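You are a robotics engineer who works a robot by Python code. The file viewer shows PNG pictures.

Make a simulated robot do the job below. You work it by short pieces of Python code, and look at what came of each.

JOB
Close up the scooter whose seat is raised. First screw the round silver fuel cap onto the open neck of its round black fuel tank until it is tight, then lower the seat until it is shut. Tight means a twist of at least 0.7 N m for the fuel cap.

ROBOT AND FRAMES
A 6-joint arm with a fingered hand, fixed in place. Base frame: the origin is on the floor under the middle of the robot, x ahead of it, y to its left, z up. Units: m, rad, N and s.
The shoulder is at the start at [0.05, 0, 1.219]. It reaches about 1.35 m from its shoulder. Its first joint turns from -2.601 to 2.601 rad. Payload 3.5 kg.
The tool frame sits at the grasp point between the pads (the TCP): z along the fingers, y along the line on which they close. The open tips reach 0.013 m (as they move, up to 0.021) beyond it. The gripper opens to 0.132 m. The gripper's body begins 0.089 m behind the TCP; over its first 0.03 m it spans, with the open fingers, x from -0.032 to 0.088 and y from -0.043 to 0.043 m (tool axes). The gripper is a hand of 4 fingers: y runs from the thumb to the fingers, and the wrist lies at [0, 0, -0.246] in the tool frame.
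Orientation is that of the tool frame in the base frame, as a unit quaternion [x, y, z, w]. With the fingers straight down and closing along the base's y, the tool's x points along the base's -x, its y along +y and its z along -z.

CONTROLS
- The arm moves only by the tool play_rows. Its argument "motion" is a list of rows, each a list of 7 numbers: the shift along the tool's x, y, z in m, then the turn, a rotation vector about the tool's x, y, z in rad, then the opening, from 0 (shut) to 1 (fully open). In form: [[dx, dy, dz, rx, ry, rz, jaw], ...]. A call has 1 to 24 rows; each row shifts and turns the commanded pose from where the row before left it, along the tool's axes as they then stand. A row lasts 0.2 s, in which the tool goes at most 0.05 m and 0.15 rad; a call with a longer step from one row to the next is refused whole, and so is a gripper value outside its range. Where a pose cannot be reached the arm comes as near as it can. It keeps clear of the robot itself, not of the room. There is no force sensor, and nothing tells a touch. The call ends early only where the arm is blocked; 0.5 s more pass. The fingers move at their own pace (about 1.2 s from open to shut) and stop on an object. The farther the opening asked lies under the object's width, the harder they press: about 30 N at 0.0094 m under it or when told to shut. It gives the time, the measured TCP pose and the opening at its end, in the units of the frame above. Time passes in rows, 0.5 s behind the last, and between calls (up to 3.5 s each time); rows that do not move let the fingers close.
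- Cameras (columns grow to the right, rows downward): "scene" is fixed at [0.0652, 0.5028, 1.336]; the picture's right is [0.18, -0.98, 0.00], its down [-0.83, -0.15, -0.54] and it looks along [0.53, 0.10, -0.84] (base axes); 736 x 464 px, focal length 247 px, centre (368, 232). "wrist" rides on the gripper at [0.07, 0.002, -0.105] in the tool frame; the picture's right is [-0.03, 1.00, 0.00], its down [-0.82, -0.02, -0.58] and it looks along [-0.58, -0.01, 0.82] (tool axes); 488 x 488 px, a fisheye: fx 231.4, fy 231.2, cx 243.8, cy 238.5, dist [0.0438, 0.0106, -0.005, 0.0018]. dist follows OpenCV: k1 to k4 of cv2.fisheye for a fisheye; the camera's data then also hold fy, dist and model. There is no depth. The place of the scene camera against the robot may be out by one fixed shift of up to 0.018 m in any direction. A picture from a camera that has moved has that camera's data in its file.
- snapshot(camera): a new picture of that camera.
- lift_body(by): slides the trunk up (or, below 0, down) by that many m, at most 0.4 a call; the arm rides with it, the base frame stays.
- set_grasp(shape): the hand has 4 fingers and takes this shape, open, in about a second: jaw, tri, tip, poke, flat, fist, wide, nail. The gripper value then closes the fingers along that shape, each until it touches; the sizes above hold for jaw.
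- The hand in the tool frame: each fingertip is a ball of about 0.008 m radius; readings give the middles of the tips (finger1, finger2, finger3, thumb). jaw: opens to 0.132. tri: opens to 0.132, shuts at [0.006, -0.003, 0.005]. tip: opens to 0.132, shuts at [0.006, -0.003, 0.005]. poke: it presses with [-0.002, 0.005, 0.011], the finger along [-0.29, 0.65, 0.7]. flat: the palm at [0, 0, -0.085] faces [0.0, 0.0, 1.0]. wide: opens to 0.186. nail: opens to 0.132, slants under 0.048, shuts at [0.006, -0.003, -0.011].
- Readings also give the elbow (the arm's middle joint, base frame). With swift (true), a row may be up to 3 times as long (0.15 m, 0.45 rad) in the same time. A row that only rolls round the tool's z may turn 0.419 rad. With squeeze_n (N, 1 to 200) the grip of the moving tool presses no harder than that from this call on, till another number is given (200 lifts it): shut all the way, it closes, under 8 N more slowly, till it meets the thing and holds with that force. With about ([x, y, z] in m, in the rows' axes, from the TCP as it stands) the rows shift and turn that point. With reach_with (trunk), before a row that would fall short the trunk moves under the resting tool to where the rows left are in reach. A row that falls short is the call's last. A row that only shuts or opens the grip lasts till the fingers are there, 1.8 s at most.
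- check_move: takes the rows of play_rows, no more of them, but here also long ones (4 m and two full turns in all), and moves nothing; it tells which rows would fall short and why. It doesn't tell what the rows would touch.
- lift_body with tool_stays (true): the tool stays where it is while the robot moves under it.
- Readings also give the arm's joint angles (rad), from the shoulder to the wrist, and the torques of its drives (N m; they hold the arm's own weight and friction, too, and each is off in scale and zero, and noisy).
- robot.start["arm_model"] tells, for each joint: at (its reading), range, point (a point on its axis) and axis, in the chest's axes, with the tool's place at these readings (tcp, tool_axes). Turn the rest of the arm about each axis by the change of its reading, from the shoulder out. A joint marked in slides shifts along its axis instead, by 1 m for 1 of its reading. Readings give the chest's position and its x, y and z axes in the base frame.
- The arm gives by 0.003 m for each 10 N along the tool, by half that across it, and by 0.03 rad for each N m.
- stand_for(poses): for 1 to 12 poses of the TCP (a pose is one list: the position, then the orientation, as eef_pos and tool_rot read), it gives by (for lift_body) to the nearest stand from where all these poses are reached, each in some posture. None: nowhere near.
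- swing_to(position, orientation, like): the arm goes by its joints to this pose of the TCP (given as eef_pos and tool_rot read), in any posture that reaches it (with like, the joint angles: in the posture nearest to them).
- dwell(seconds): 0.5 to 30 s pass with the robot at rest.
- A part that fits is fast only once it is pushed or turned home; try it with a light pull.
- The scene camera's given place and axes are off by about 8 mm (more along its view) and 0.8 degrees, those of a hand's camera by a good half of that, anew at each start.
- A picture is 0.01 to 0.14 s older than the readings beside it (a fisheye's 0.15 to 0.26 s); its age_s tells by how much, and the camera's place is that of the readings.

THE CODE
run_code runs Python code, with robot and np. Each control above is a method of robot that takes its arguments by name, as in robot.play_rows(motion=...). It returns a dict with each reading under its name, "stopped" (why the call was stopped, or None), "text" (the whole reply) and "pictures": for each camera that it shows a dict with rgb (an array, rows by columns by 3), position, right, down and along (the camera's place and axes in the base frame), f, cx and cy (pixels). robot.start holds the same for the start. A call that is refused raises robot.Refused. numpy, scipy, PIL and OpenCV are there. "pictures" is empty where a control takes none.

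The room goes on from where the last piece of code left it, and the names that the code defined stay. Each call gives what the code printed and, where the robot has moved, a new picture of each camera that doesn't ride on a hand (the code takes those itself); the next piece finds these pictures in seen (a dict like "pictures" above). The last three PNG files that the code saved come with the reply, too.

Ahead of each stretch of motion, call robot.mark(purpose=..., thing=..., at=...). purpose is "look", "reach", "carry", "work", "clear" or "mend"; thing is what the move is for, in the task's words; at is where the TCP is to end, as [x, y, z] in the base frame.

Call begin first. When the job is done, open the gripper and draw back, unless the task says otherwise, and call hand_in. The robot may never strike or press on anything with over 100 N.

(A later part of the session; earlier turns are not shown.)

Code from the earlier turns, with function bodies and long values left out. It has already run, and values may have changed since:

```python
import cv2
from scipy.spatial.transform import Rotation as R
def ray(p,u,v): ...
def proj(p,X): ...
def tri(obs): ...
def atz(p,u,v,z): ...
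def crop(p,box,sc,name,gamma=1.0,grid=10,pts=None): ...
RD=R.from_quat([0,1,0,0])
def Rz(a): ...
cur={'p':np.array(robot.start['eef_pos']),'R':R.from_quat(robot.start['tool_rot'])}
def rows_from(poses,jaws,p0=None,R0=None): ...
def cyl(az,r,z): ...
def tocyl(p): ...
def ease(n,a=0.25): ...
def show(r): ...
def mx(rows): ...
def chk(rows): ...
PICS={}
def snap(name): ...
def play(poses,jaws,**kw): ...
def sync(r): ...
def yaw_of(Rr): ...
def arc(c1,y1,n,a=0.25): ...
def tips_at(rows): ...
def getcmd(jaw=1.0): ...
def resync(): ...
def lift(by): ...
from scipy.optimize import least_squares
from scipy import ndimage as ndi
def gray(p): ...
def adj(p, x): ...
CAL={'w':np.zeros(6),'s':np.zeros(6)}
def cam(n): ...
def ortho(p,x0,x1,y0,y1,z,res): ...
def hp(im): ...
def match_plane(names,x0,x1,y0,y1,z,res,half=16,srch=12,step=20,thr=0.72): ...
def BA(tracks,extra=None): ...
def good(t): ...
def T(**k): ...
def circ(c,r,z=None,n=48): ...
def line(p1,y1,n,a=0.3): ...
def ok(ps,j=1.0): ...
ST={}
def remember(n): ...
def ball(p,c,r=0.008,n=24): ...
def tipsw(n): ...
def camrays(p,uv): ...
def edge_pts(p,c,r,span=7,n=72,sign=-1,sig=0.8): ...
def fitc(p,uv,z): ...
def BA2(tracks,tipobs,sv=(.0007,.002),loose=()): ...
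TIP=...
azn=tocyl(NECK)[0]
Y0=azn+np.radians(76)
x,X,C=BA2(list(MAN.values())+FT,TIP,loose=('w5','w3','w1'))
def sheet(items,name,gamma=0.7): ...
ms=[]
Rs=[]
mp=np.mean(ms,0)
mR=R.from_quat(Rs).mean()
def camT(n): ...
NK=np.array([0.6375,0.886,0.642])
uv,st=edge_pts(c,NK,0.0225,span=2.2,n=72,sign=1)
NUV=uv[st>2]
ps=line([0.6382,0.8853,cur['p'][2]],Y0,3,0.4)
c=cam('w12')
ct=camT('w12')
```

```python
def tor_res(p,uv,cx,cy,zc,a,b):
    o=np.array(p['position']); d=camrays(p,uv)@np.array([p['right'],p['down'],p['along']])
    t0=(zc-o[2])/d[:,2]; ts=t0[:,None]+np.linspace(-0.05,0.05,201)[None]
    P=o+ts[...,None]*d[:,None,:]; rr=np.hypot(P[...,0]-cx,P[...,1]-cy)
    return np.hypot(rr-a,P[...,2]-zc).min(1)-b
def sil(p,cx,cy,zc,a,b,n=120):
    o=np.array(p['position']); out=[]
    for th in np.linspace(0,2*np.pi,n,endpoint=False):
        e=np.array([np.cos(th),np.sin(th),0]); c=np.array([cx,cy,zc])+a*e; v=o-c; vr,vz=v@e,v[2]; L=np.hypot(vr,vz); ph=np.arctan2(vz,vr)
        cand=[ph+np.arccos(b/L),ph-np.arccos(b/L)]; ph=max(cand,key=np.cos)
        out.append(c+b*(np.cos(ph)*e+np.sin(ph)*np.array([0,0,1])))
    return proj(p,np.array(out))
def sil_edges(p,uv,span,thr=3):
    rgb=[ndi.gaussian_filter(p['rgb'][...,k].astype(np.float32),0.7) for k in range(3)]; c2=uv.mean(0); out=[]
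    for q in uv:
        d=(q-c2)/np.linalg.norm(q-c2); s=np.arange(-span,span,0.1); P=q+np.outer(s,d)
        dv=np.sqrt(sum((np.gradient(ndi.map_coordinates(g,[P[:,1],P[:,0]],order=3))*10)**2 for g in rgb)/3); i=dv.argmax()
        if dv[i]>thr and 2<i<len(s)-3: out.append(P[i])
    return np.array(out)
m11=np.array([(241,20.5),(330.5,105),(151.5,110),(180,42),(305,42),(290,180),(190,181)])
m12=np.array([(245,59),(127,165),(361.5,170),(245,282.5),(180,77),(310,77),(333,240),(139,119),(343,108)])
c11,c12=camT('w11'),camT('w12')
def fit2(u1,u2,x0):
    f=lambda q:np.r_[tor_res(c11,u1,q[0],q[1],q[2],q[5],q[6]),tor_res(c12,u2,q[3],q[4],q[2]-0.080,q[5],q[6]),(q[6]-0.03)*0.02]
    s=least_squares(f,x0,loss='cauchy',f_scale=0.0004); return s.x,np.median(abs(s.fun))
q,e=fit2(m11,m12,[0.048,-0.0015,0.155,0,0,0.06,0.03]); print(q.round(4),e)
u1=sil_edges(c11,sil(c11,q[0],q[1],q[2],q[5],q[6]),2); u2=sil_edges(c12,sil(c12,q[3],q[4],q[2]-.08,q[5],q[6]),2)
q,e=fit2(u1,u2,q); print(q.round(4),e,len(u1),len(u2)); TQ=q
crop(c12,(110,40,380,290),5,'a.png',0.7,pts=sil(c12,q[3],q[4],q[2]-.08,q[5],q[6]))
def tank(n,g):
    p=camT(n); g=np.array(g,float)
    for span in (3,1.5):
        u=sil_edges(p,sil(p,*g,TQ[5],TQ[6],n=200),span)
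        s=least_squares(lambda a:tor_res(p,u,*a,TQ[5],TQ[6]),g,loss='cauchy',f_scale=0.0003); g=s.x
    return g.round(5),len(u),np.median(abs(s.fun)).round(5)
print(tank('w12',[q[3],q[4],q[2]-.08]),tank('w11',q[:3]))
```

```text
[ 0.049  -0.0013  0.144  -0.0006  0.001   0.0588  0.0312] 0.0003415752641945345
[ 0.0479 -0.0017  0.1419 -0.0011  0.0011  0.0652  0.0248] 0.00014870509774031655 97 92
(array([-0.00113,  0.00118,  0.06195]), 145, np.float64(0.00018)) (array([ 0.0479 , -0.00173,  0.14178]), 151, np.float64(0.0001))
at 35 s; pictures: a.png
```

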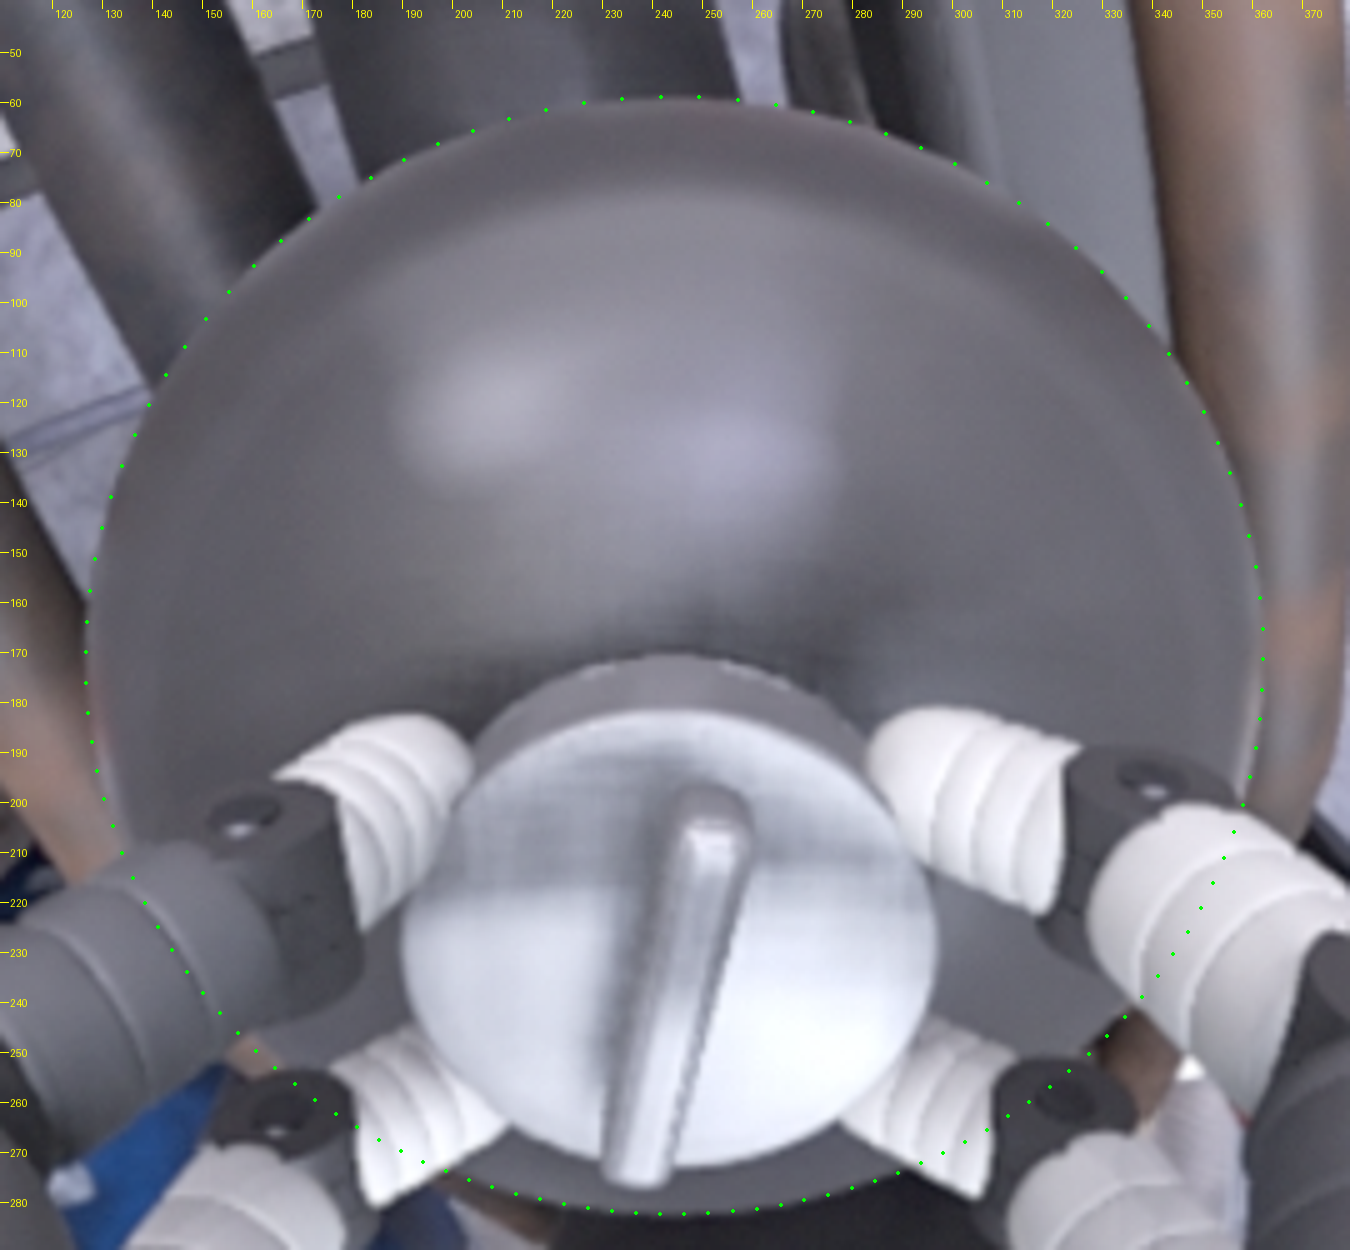

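```python
def capshift(a,b):
    ga,gb=gray(PICS[a]),gray(PICS[b]); 
    def h(g): return (ndi.gaussian_filter(g,0.8)-ndi.gaussian_filter(g,3))[178:280,188:300]
    M=np.eye(2,3,dtype=np.float32); mask=np.zeros((102,112),np.uint8); cv2.ellipse(mask,(55,49),(53,47),0,0,360,1,-1)
    try:
        cc,M=cv2.findTransformECC(h(ga),h(gb),M,cv2.MOTION_EUCLIDEAN,(3,100,1e-6),mask,1)
        return (M@[55,49,1]-[55,49]).round(2),round(float(np.arctan2(M[1,0],M[0,0])),3),round(cc,2)
    except Exception as e: return 'no fit'
lift(-0.011); snap('w13'); remember('w13')
print(tank('w13',[-0.001,0.001,0.052]),capshift('w12','w13'),cur['last']['fingertips'])
```

```text
{'stopped': None, 'time_s': 35.7, 'eef_pos': [0.6379, 0.8854, 0.6557], 'tool_rot': [0.914, -0.406, -0.001, 0.0], 'width': 0.0392, 'joint angles': [-0.984, 0.0, 0.276, 0.307, 0.003, -1.574, -2.892], 'joint torques': [0.11, 0.13, -1.06, -0.93, -0.05, -0.17, -0.04], 'chest position': [-0.0003, -0.0006, 0.9015]}
cmd [0.6377 0.8852 0.6539]
(array([-0.00117,  0.0007 ,  0.05379]), 135, np.float64(0.00014)) (array([-1.48,  0.11]), 0.01, 0.79) [[0.018, 0.0261, 0.0038], [-0.0183, 0.024, 0.0039], [-0.018, -0.0269, 0.0039], [0.019, -0.0268, 0.005]]
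at 36 s; pictures: scene, w13.png
```

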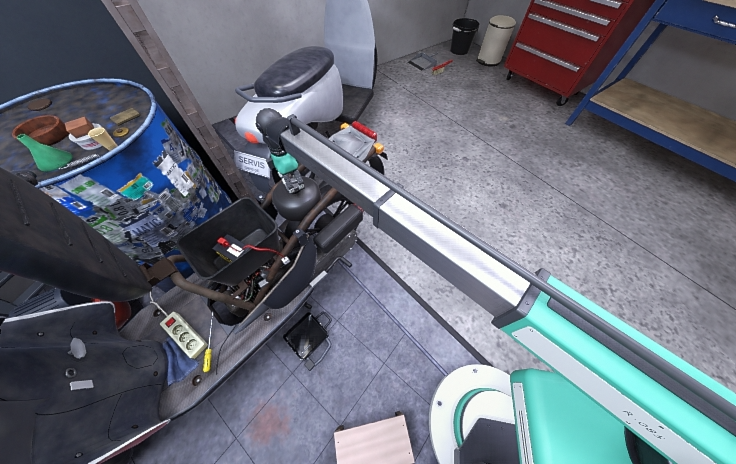

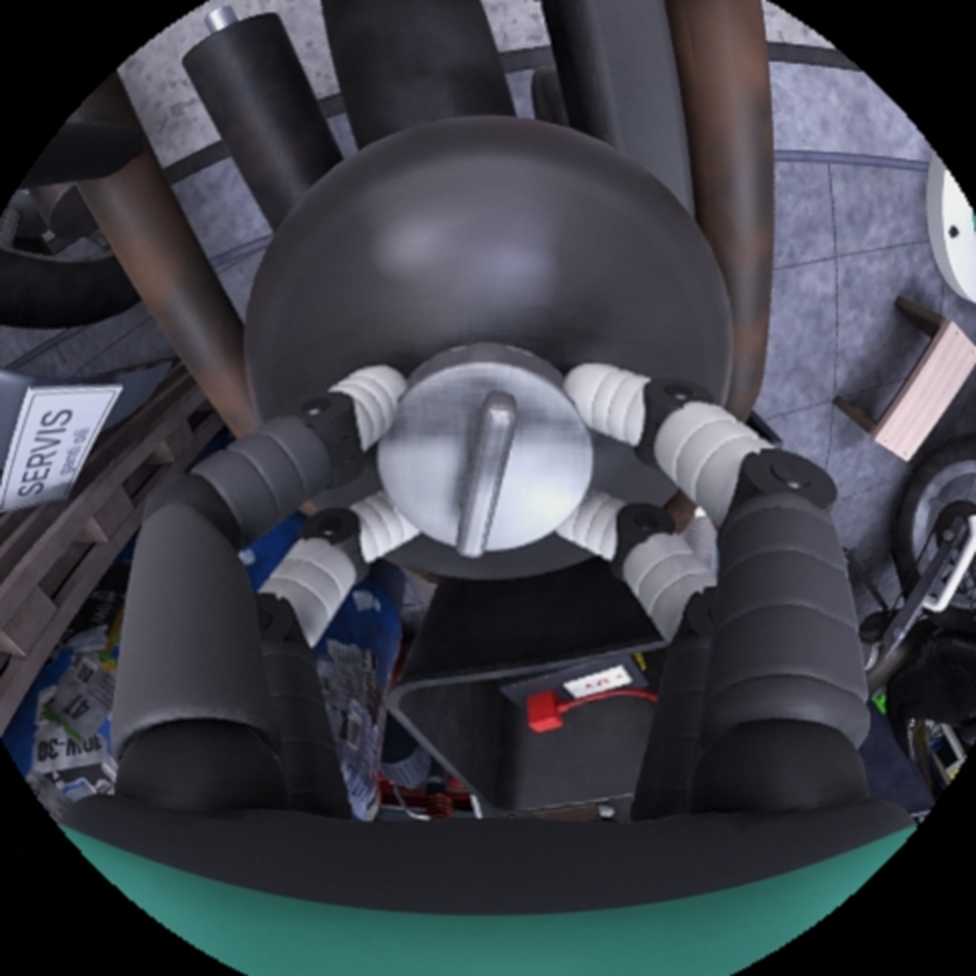

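```python
snap('w14'); print(tank('w14',[-0.001,0.001,0.053]))
def cap_pose(n,r=0.028):
    p=camT(n); uv,st=edge_pts(p,np.array([-0.0006,0,-0.001]),0.028,span=4,n=160); uv=uv[st>6]
    o=np.array(p['position']); d=camrays(p,uv)@np.array([p['right'],p['down'],p['along']])
    def f(a):
        nn=np.array([a[3],a[4],1.]); t=((a[:3]-o)@nn)/(d@nn); return np.linalg.norm(o+t[:,None]*d-a[:3],axis=1)-r
    s=least_squares(f,np.zeros(5),loss='cauchy',f_scale=0.00015); return s.x.round(4),len(uv),np.median(abs(s.fun)).round(5)
for n in ('w11','w12','w13','w14'): print(n,cap_pose(n))
ct=camT('w12'); P=circ([-0.0006,0.0002,-0.001],0.028)
sheet([(camT('w12'),[0,0,0],70,P),(camT('w14'),[0,0,0],70,P)],'a.png',0.8)
PICS['s3']=seen['scene']
sheet([(cam('s0'),NK,16,None),(cam('s2'),NK,16,None),(cam('s3'),NK,16,None)],'b.png',0.7)
```

```text
(array([-0.00116,  0.0007 ,  0.0538 ]), 134, np.float64(0.00014))
w11 (array([-0.0009,  0.0004, -0.0003, -0.0201, -0.0161]), 144, np.float64(0.00019))
w12 (array([-0.0013,  0.0003,  0.0004, -0.0313,  0.0065]), 150, np.float64(0.00012))
w13 (array([-0.0007, -0.0005, -0.0008, -0.0664,  0.024 ]), 144, np.float64(9e-05))
w14 (array([-0.0007, -0.0005, -0.0008, -0.0666,  0.0244]), 144, np.float64(9e-05))
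at 36 s; pictures: w14.png, a.png, b.png
```

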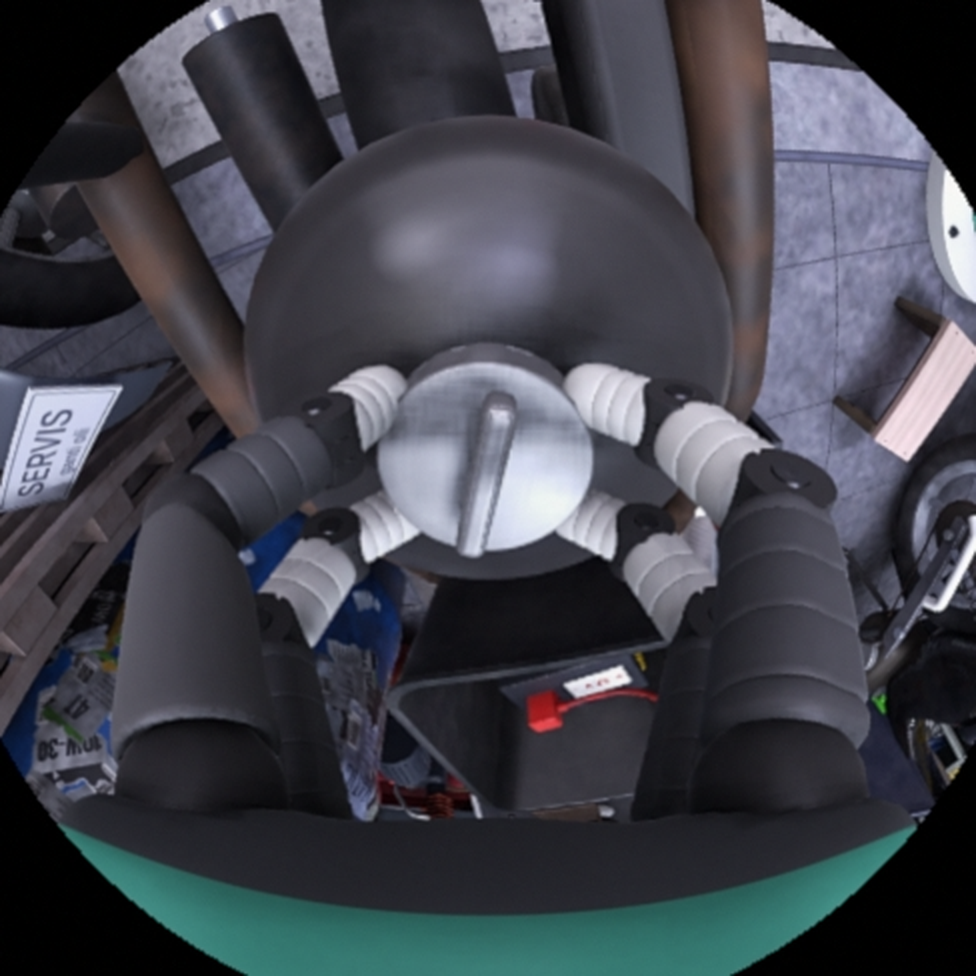

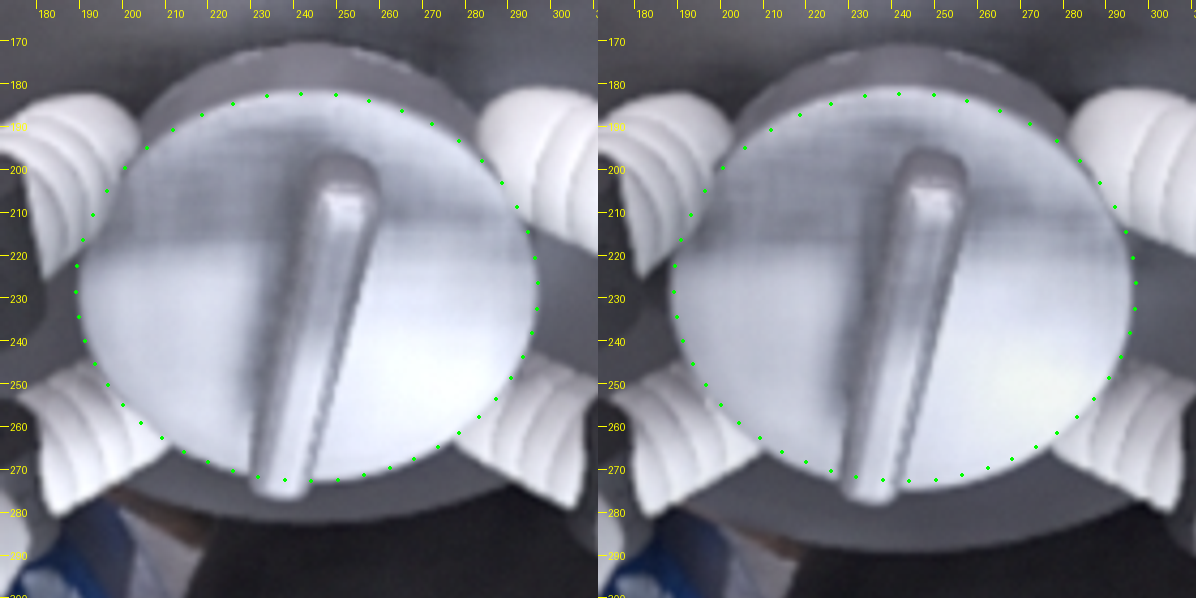

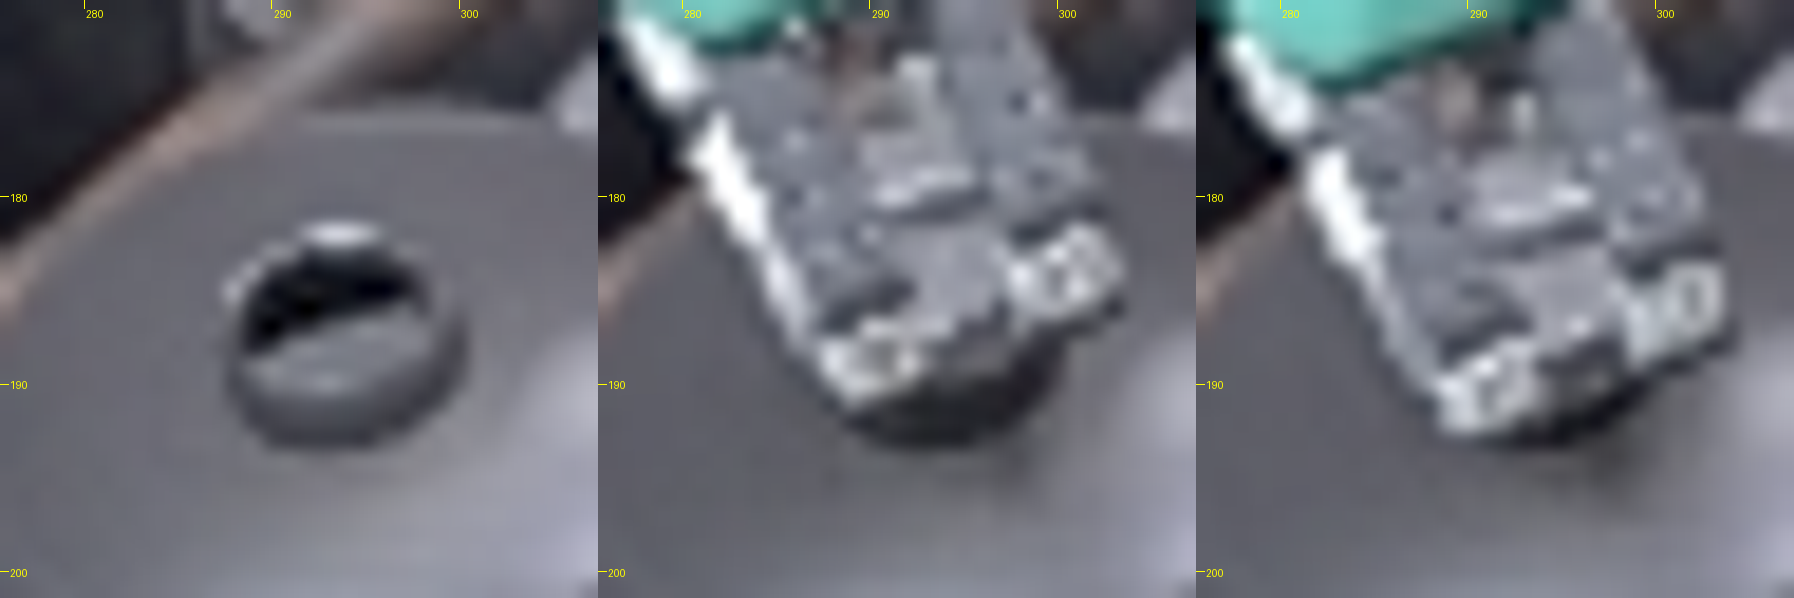

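```python
robot.mark(purpose='work',thing='fuel cap',at=[0.638,0.885,0.652])
TURN=[0.0]
def turn(a,n,jaw=0.0,name=None):
    s=np.diff(np.r_[0,ease(n,0.25)]) if n>1 else [1.0]
    r=robot.play_rows(motion=[[0,0,0,0,0,float(a*k),jaw] for k in s]); show(r); cur['last']=r
    cur['R']=cur['R']*R.from_rotvec([0,0,a]); TURN[0]+=a
    print('total',round(np.degrees(TURN[0])),r['fingertips'],[l for l in r['text'].split('\n') if 'reach' in l or 'allow' in l or 'block' in l])
    if name: snap(name); remember(name)
    return r
turn(np.radians(150),12,name='w15')
print(tank('w15',[-0.001,0.001,0.052]),capshift('w14','w15'),cap_pose('w15'))
```

```text
{'stopped': None, 'time_s': 38.6, 'eef_pos': [0.637, 0.8855, 0.6552], 'tool_rot': [0.154, 0.988, -0.001, 0.0], 'width': 0.0392, 'joint angles': [-0.984, 0.0, 0.278, 0.305, 0.0, -1.573, -0.279], 'joint torques': [0.15, 0.11, -0.31, -0.11, 0.05, 0.02, -0.06], 'chest position': [-0.0003, 0.0002, 0.9005]}
total 150 [[0.0179, 0.0267, 0.0037], [-0.0179, 0.0253, 0.0041], [-0.018, -0.0269, 0.0039], [0.019, -0.0268, 0.005]] ["joints allow a turn about the tool's z of: [3.142, -2.618]"]
(array([0.00121, 0.00053, 0.05236]), 141, np.float64(0.00022)) (array([1.28, 0.22]), 0.012, 0.74) (array([-0.0009,  0.0003, -0.0008, -0.0282, -0.0069]), 157, np.float64(0.00011))
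at 39 s; pictures: scene, w15.png
```

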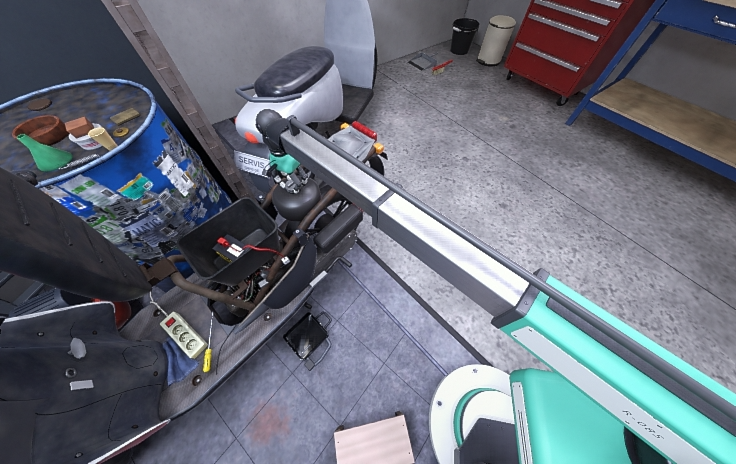

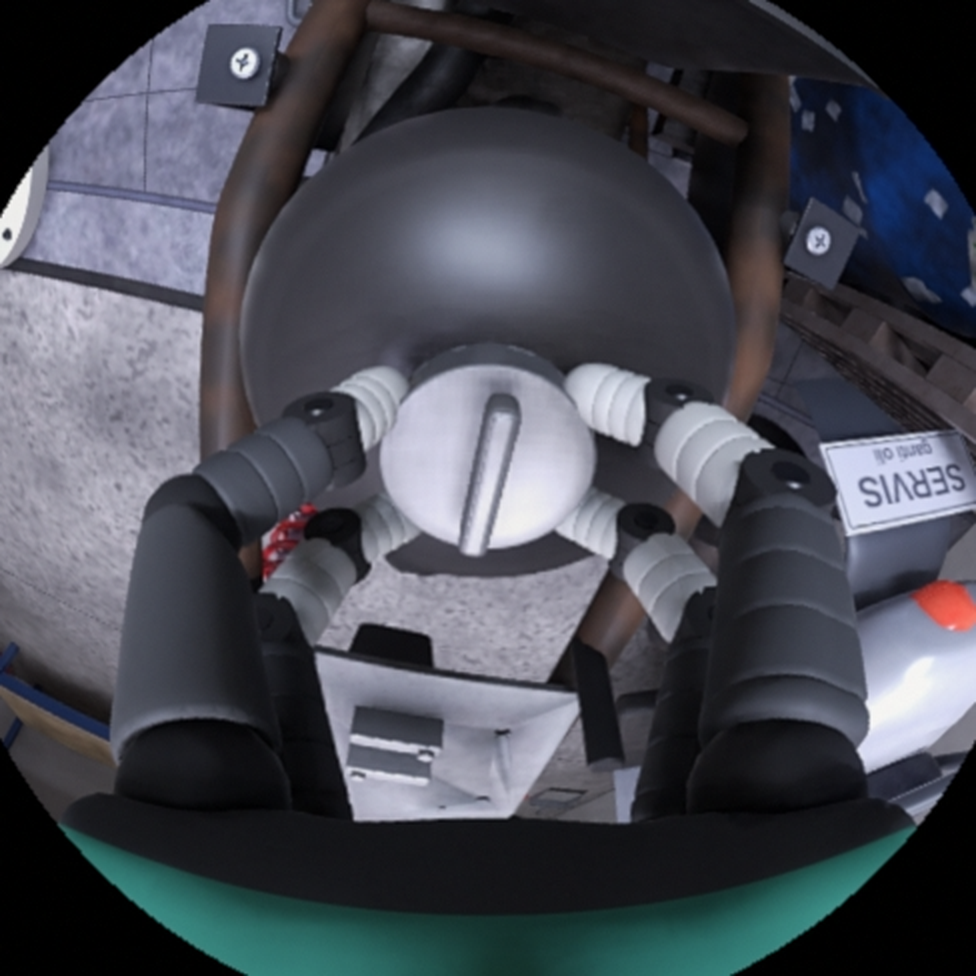

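```python
turn(np.radians(100),8,name='w16')
print(tank('w16',[0.0,0.0,0.0515]),capshift('w15','w16'),cap_pose('w16'))
```

```text
{'stopped': None, 'time_s': 40.7, 'eef_pos': [0.6386, 0.8849, 0.6546], 'tool_rot': [0.855, 0.519, 0.0, 0.0], 'width': 0.0393, 'joint angles': [-0.984, 0.0, 0.279, 0.304, -0.002, -1.571, 1.463], 'joint torques': [0.61, 0.13, 0.62, 0.67, -0.05, 0.11, -0.06], 'chest position': [-0.0003, 0.0002, 0.9005]}
total 250 [[0.0173, 0.0267, 0.0043], [-0.0179, 0.0253, 0.0041], [-0.0176, -0.0246, 0.0037], [0.0197, -0.0257, 0.0049]] ["joints allow a turn about the tool's z of: [1.396, -4.363]"]
(array([-0.00016, -0.00028,  0.05208]), 139, np.float64(0.00018)) (array([1.04, 0.15]), 0.003, 0.58) (array([-0.0008,  0.0005, -0.0011, -0.0186, -0.0046]), 146, np.float64(6e-05))
at 41 s; pictures: scene, w16.png
```

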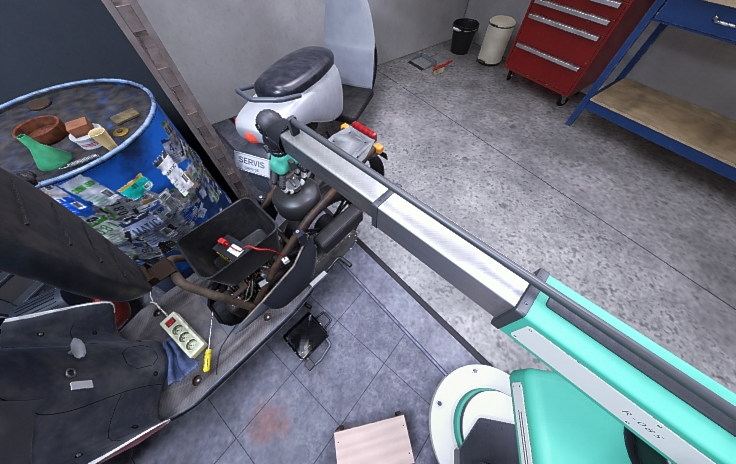

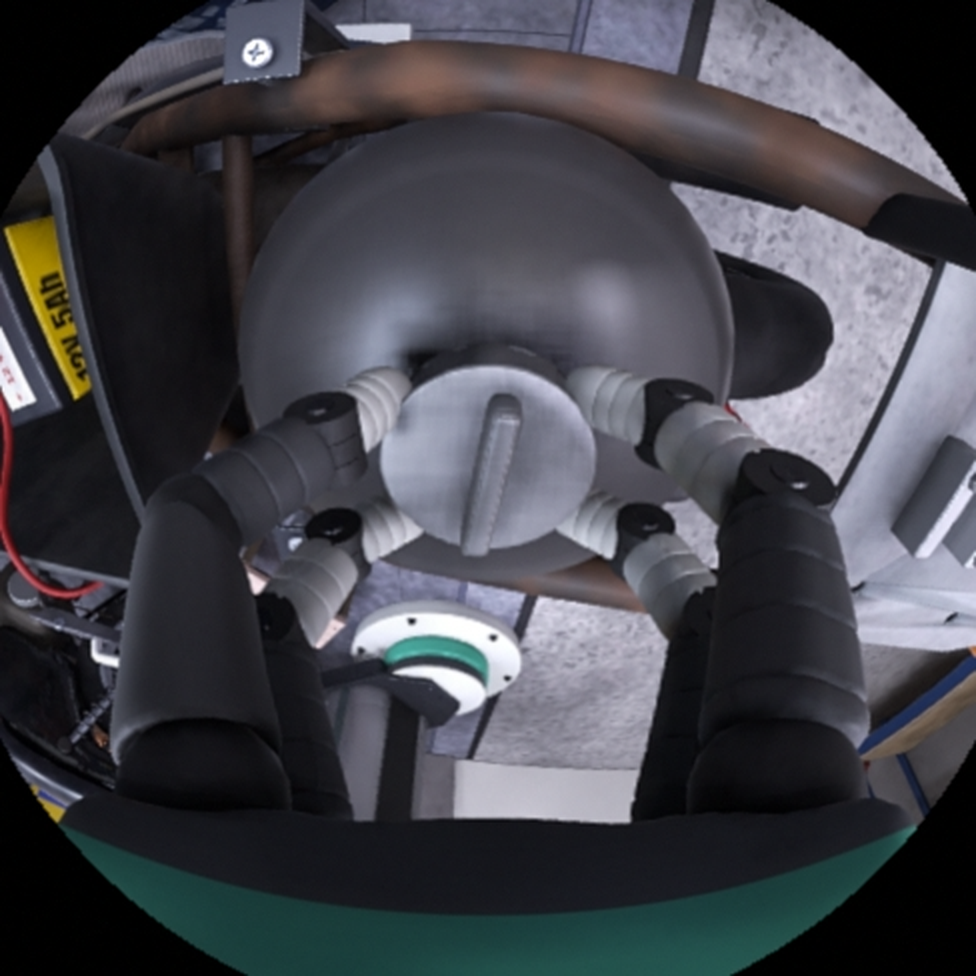

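```python
r=turn(np.radians(40),4)
if abs(r['joint torques'][6])<0.3:
    r=turn(np.radians(40),4)
snap('w17'); remember('w17')
print(tank('w17',[0.0,0.0,0.0515]),capshift('w16','w17'),cap_pose('w17'))
```

```text
{'stopped': None, 'time_s': 42.0, 'eef_pos': [0.6385, 0.8848, 0.6547], 'tool_rot': [0.981, 0.195, -0.001, 0.0], 'width': 0.039, 'joint angles': [-0.984, 0.0, 0.279, 0.304, 0.002, -1.574, 2.161], 'joint torques': [1.86, 0.16, 1.8, 1.95, -0.43, 0.47, -0.05], 'chest position': [-0.0004, 0.0002, 0.9005]}
total 290 [[0.0173, 0.0267, 0.0043], [-0.0179, 0.0253, 0.0041], [-0.0176, -0.0246, 0.0037], [0.0192, -0.026, 0.0034]] ["joints allow a turn about the tool's z of: [0.698, -5.061]"]
{'stopped': None, 'time_s': 43.3, 'eef_pos': [0.6384, 0.8853, 0.6547], 'tool_rot': [0.988, -0.155, 0.0, 0.0], 'width': 0.0383, 'joint angles': [-0.984, 0.0, 0.279, 0.304, 0.002, -1.573, 2.868], 'joint torques': [3.02, 0.15, 2.37, 2.5, -0.67, 0.51, 0.01], 'chest position': [-0.0004, 0.0002, 0.9005]}
total 330 [[0.0181, 0.0274, 0.0042], [-0.0179, 0.0253, 0.0041], [-0.0176, -0.0246, 0.0037], [0.0192, -0.026, 0.0034]] ["joints allow a turn about the tool's z of: [0.0, -5.76]"]
(array([-0.00026,  0.00058,  0.05214]), 135, np.float64(0.00015)) (array([-0.68,  3.45]), -0.005, 0.33) (array([-0.0011,  0.0008, -0.0003, -0.0366, -0.0197]), 158, np.float64(0.00011))
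at 43 s; pictures: scene, w17.png
```

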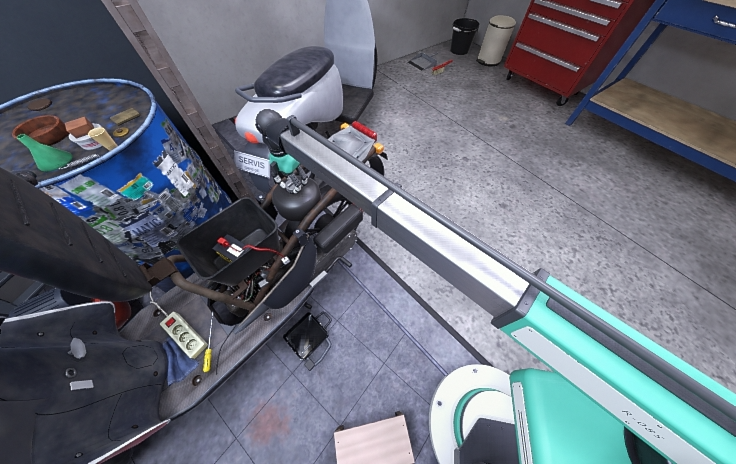

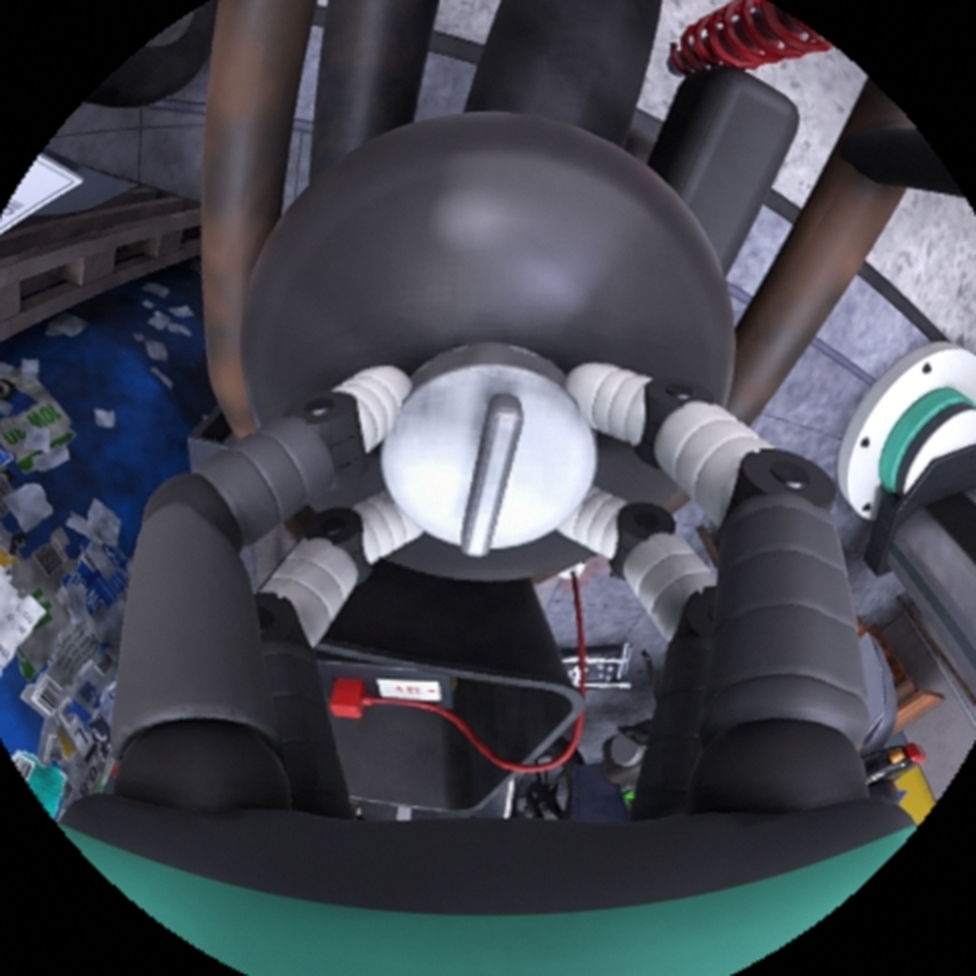

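```python
robot.mark(purpose='work',thing='fuel cap',at=[0.638,0.885,0.654])
r=robot.play_rows(motion=[[0,0,0,0,0,0,0.52]]+[[0,0,0,0,0,float(-np.radians(270)*k),0.52] for k in np.diff(np.r_[0,ease(15,0.2)])]); show(r); cur['last']=r
cur['R']=cur['R']*R.from_rotvec([0,0,-np.radians(270)])
snap('w18'); remember('w18'); print(r['fingertips'])
print(tank('w18',[0.0,0.0,0.0515]),cap_pose('w18'))
```

```text
{'stopped': None, 'time_s': 47.7, 'eef_pos': [0.6391, 0.8854, 0.6546], 'tool_rot': [-0.593, 0.805, 0.0, 0.0], 'width': 0.0689, 'joint angles': [-0.984, 0.0, 0.281, 0.302, 0.0, -1.569, -1.855], 'joint torques': [0.16, 0.14, -0.21, 0.24, -0.01, -0.04, -0.02], 'chest position': [-0.0003, 0.0002, 0.9005]}
[[0.0173, 0.0424, 0.0055], [-0.0174, 0.0426, 0.0051], [-0.0185, -0.0415, 0.0049], [0.0185, -0.0417, 0.0057]]
(array([0.00062, 0.00136, 0.05215]), 138, np.float64(0.00019)) (array([-0.0015, -0.0011,  0.0028,  0.0425,  0.137 ]), 146, np.float64(8e-05))
at 48 s; pictures: scene, w18.png
```

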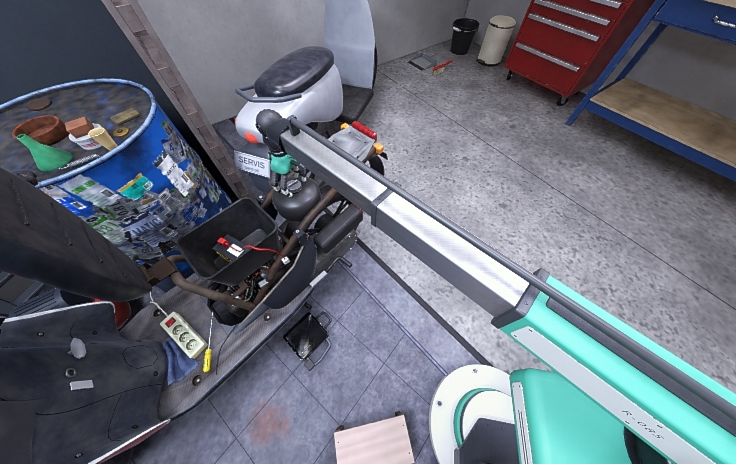

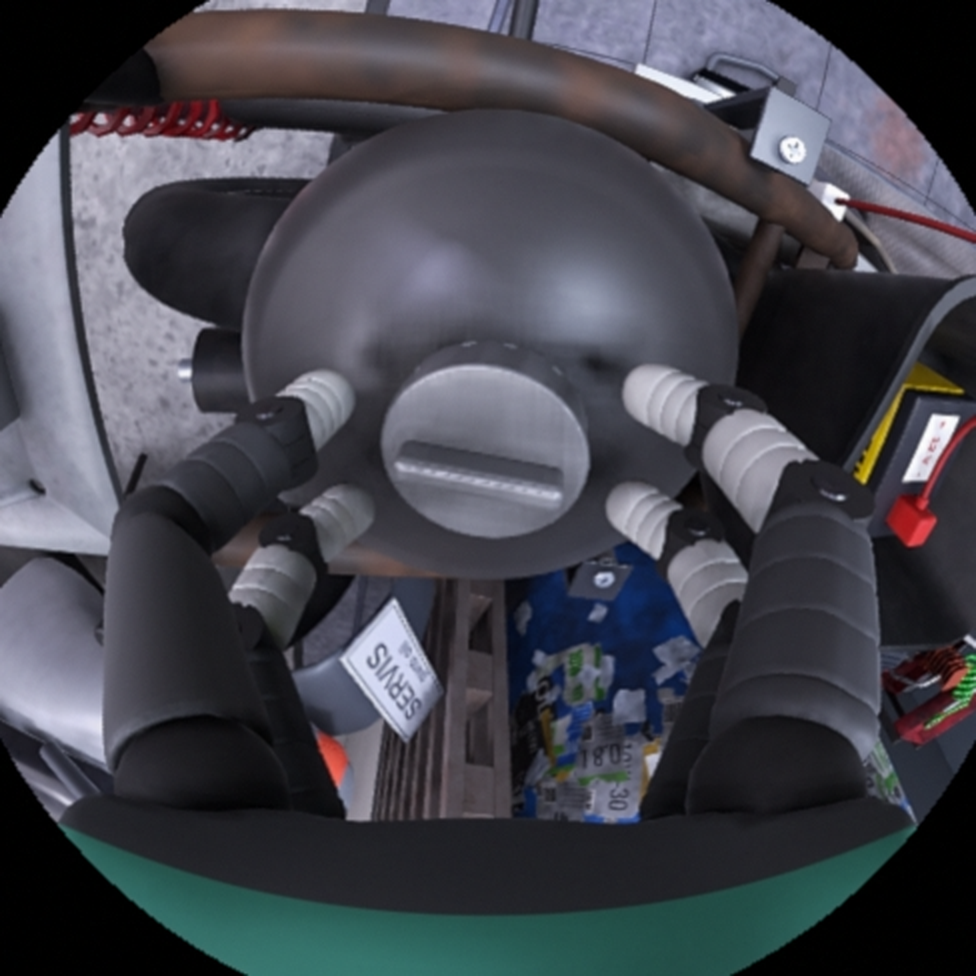

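```python
snap('w19'); ST['w19']=ST['w18']; print(tank('w19',[0.0,0.0,0.0515]),cap_pose('w19'))
a=cap_pose('w19')[0]
def tcirc(a,r,h,n=60):
    nn=np.array([a[3],a[4],1.]);nn/=np.linalg.norm(nn); e1=np.cross([0,1,0],nn);e1/=np.linalg.norm(e1);e2=np.cross(nn,e1);t=np.linspace(0,2*np.pi,n,endpoint=False)
    return a[:3]+h*nn+r*(np.outer(np.cos(t),e1)+np.outer(np.sin(t),e2))
ct=camT('w19')
crop(ct,(175,150,315,285),9,'a.png',0.7,pts=proj(ct,np.r_[tcirc(a,0.028,0),tcirc(a,0.027,0.017)]))
crop(ct,(175,150,315,285),9,'c.png',0.7)
PICS['s4']=seen['scene']
sheet([(cam('s0'),NK,16,None),(cam('s4'),NK,16,None)],'b.png',0.7)
for n in ('w8','w9','w10'): print(n,cap_pose(n))
```

```text
(array([0.00062, 0.00134, 0.05214]), 140, np.float64(0.00019)) (array([-0.0015, -0.0011,  0.0028,  0.0419,  0.1365]), 146, np.float64(8e-05))
w8 (array([-0.0004,  0.0008, -0.0005, -0.0028,  0.0058]), 118, np.float64(6e-05))
w9 (array([-0.0006,  0.0005, -0.0003, -0.0139,  0.0079]), 91, np.float64(8e-05))
w10 (array([-0.0002,  0.0009, -0.0019, -0.005 ,  0.0262]), 90, np.float64(9e-05))
at 48 s; pictures: a.png, c.png, b.png
```

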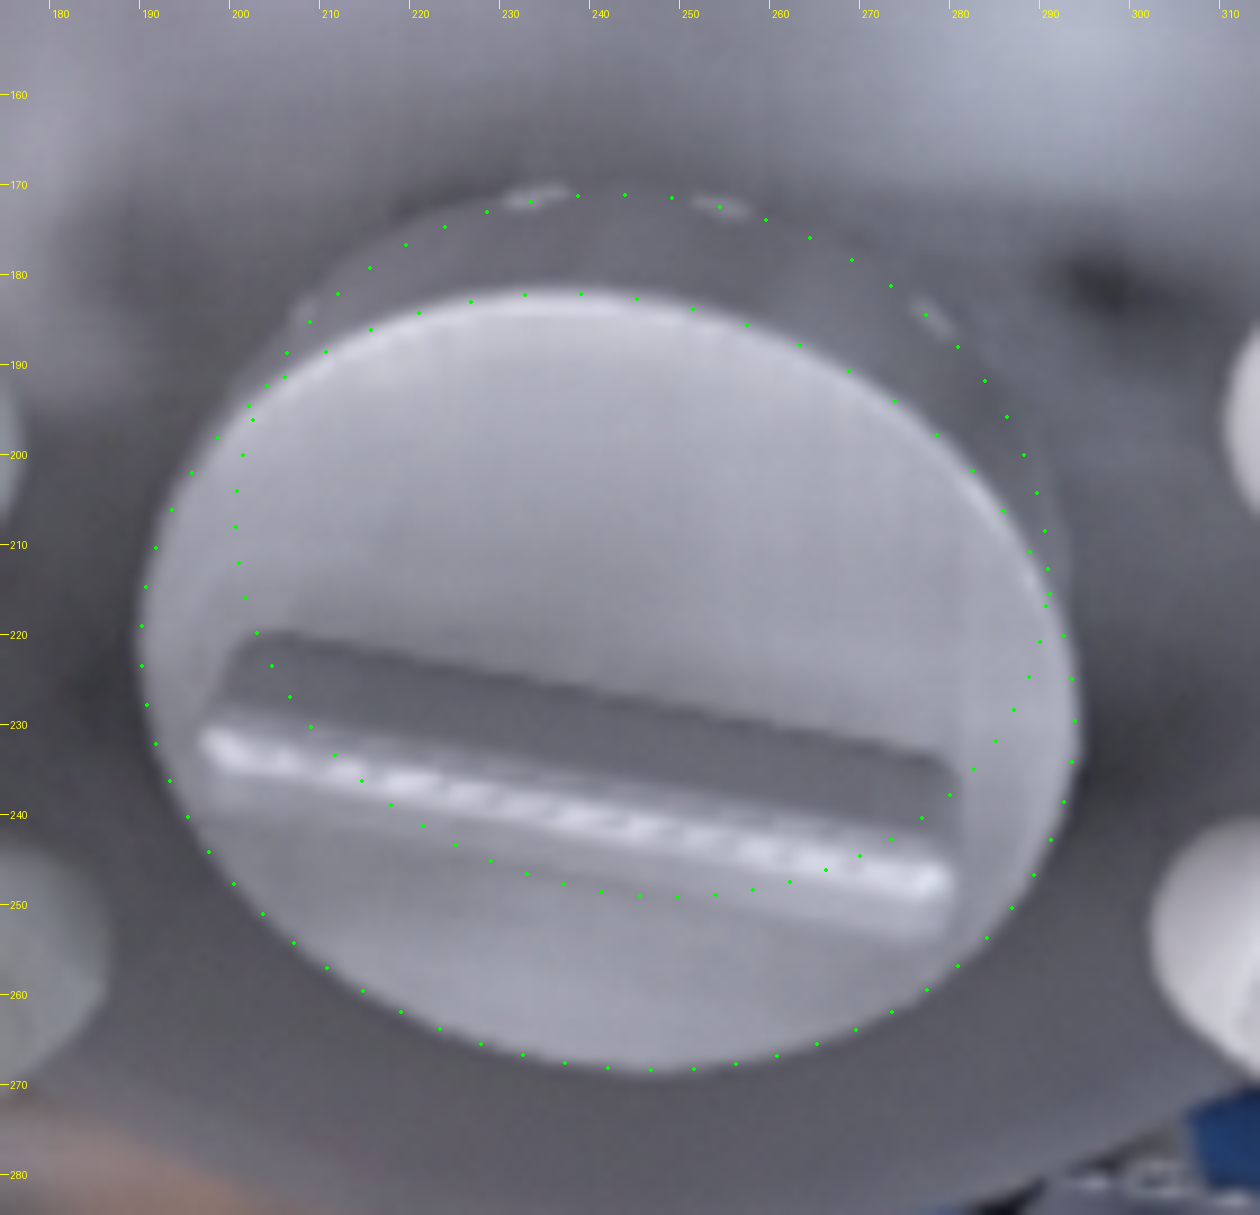

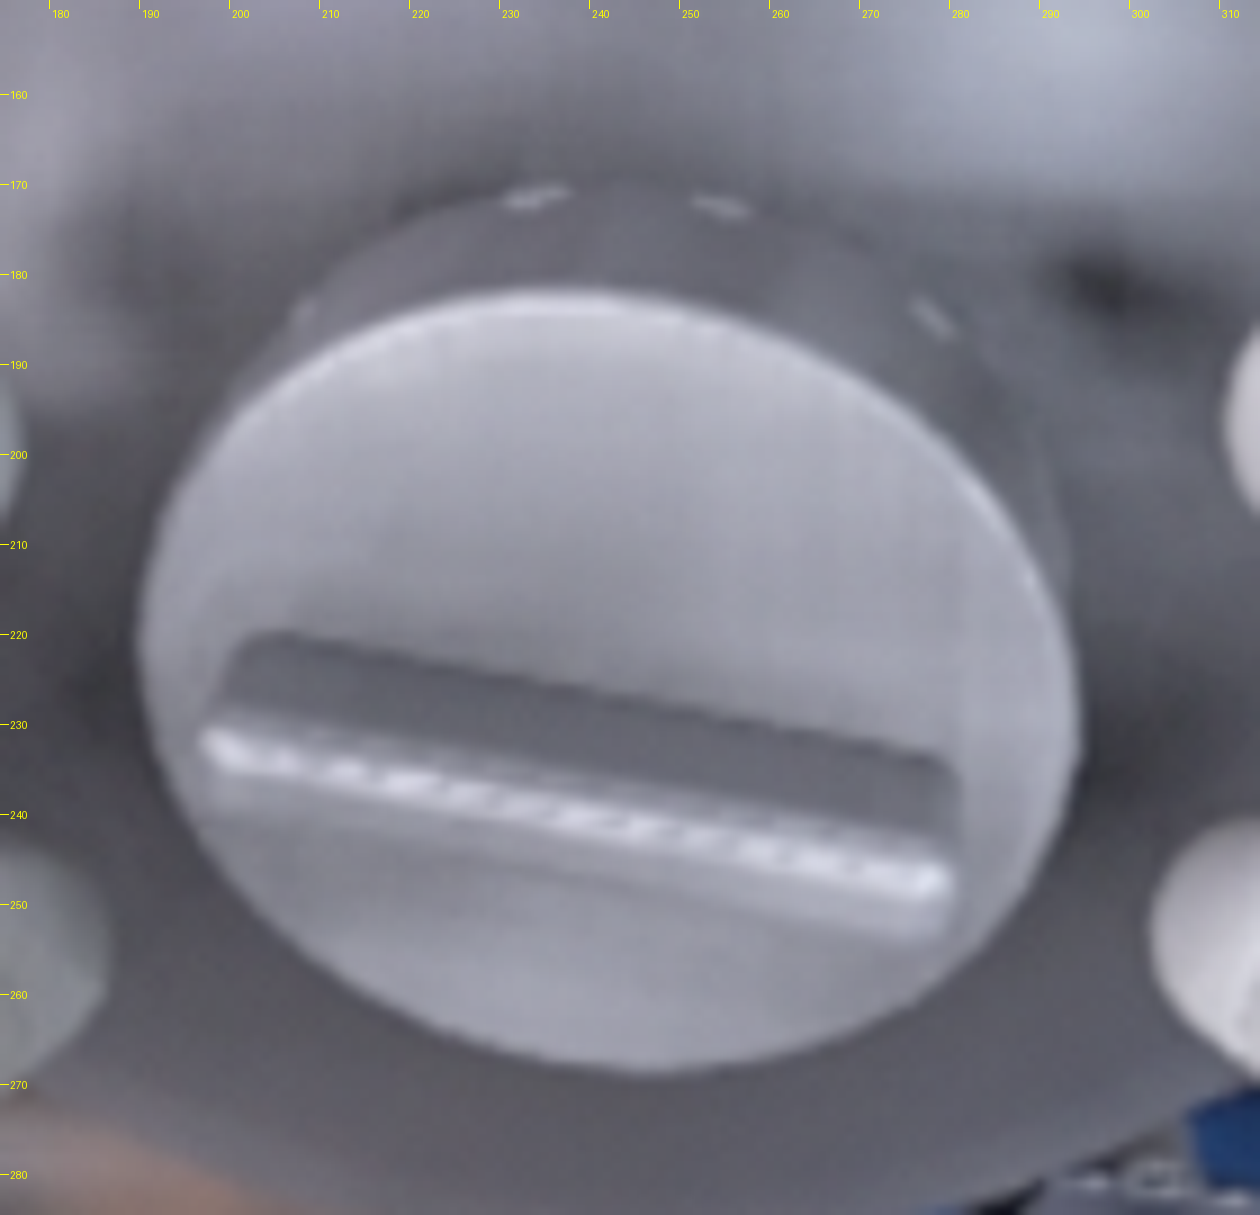

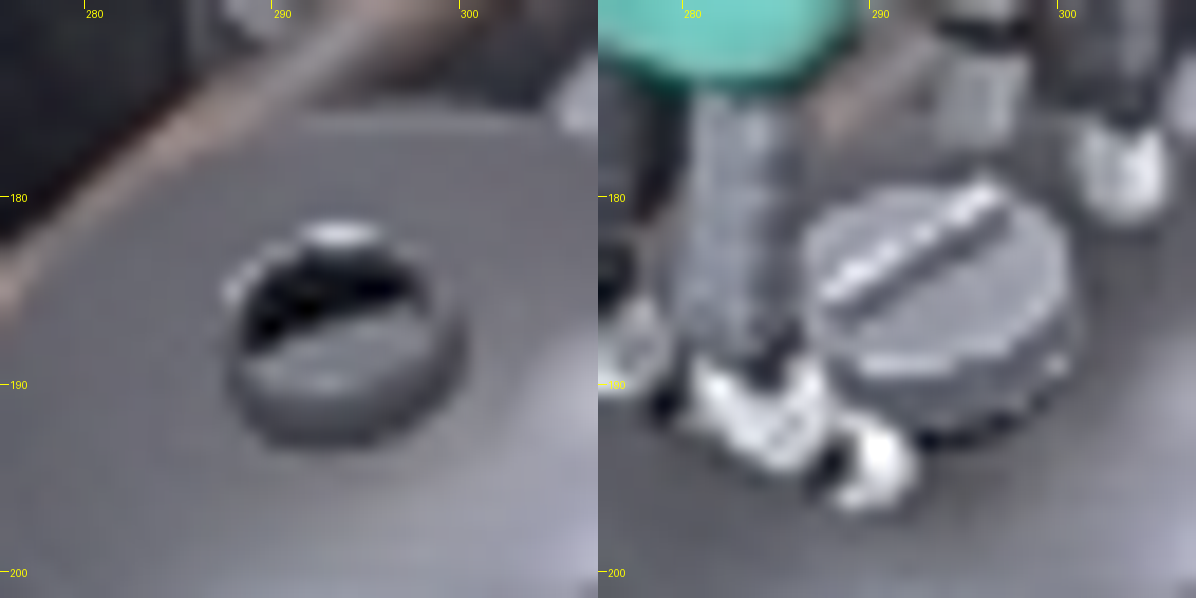

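```python
robot.mark(purpose='mend',thing='fuel cap',at=[0.639,0.886,0.651])
print(resync(), np.degrees(yaw_of(cur['R'])))
Rnow=cur['R']; pnow=cur['p'].copy()
nW=Rnow.apply(np.array([0.042,0.1365,1.])); nW/=np.linalg.norm(nW)
ptil=pnow+Rnow.apply([-0.0009,-0.0016,0.0033]); print(nW,ptil)
AX=pnow[:2]+[-0.0005,-0.0001]
lift(-0.0058); snap('w20'); print(tank('w20',[0.0,0.0,0.047]))
LT=0.2464
tv=np.cross([0,0,-1],nW); tv=tv/np.linalg.norm(tv)*np.arccos(-nW[2]); print(tv)
zl=cur['p'][2]; y0=yaw_of(cur['R']); p0=cur['p'].copy()
def lean(xy,yaw,v,zl): return (np.r_[xy,zl+LT*(1-np.cos(np.linalg.norm(v)))],R.from_rotvec(v)*Rz(yaw)*RD)
Y1=azn+np.radians(74)
ps=[lean(p0[:2]+(ptil[:2]-p0[:2])*s,y0+(Y1-y0)*s,tv*s,zl) for s in ease(10,0.2)]
if ok(ps,0.5): play(ps,0.5)
```

```text
(array([0.63771308, 0.88534065, 0.65405001]), Rotation.from_matrix(array([[-3.02130276e-01, -9.53266645e-01, -2.70408747e-09],
                            [-9.53266642e-01,  3.02130274e-01, -8.33368462e-05],
                            [ 7.94430528e-05, -2.51760066e-05, -9.99999997e-01]]))) 72.41440251130804
[-0.14137588  0.00110899 -0.98995537] [0.63951023 0.88571491 0.65074998]
{'stopped': None, 'time_s': 48.4, 'eef_pos': [0.6376, 0.8857, 0.6483], 'tool_rot': [-0.592, 0.806, 0.0, 0.001], 'width': 0.0689, 'joint angles': [-0.984, 0.0, 0.281, 0.3, 0.0, -1.569, -1.852], 'joint torques': [0.01, 0.15, -0.09, -0.03, -0.02, -0.03, 0.01], 'chest position': [-0.0004, -0.0, 0.8935]}
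cmd [0.6377 0.8856 0.648 ]
(array([0.00057, 0.00131, 0.04785]), 149, np.float64(0.00016))
[0.00111272 0.14185115 0.        ]
(10, np.float64(0.0005), np.float64(0.123)) every row is in reach
{'stopped': None, 'time_s': 50.7, 'eef_pos': [0.6397, 0.8862, 0.6512], 'tool_rot': [0.906, -0.417, -0.065, 0.029], 'width': 0.066, 'joint angles': [-0.956, 0.0, 0.293, 0.311, 0.117, -1.651, -2.887], 'joint torques': [-0.1, 0.17, 0.27, 0.36, 0.05, -0.15, -0.02], 'chest position': [0.0008, 0.0, 0.8949]}
err [0.0002 0.0005 0.0007] [0.0011 0.0006 0.0039]
at 51 s; pictures: scene, w20.png
```

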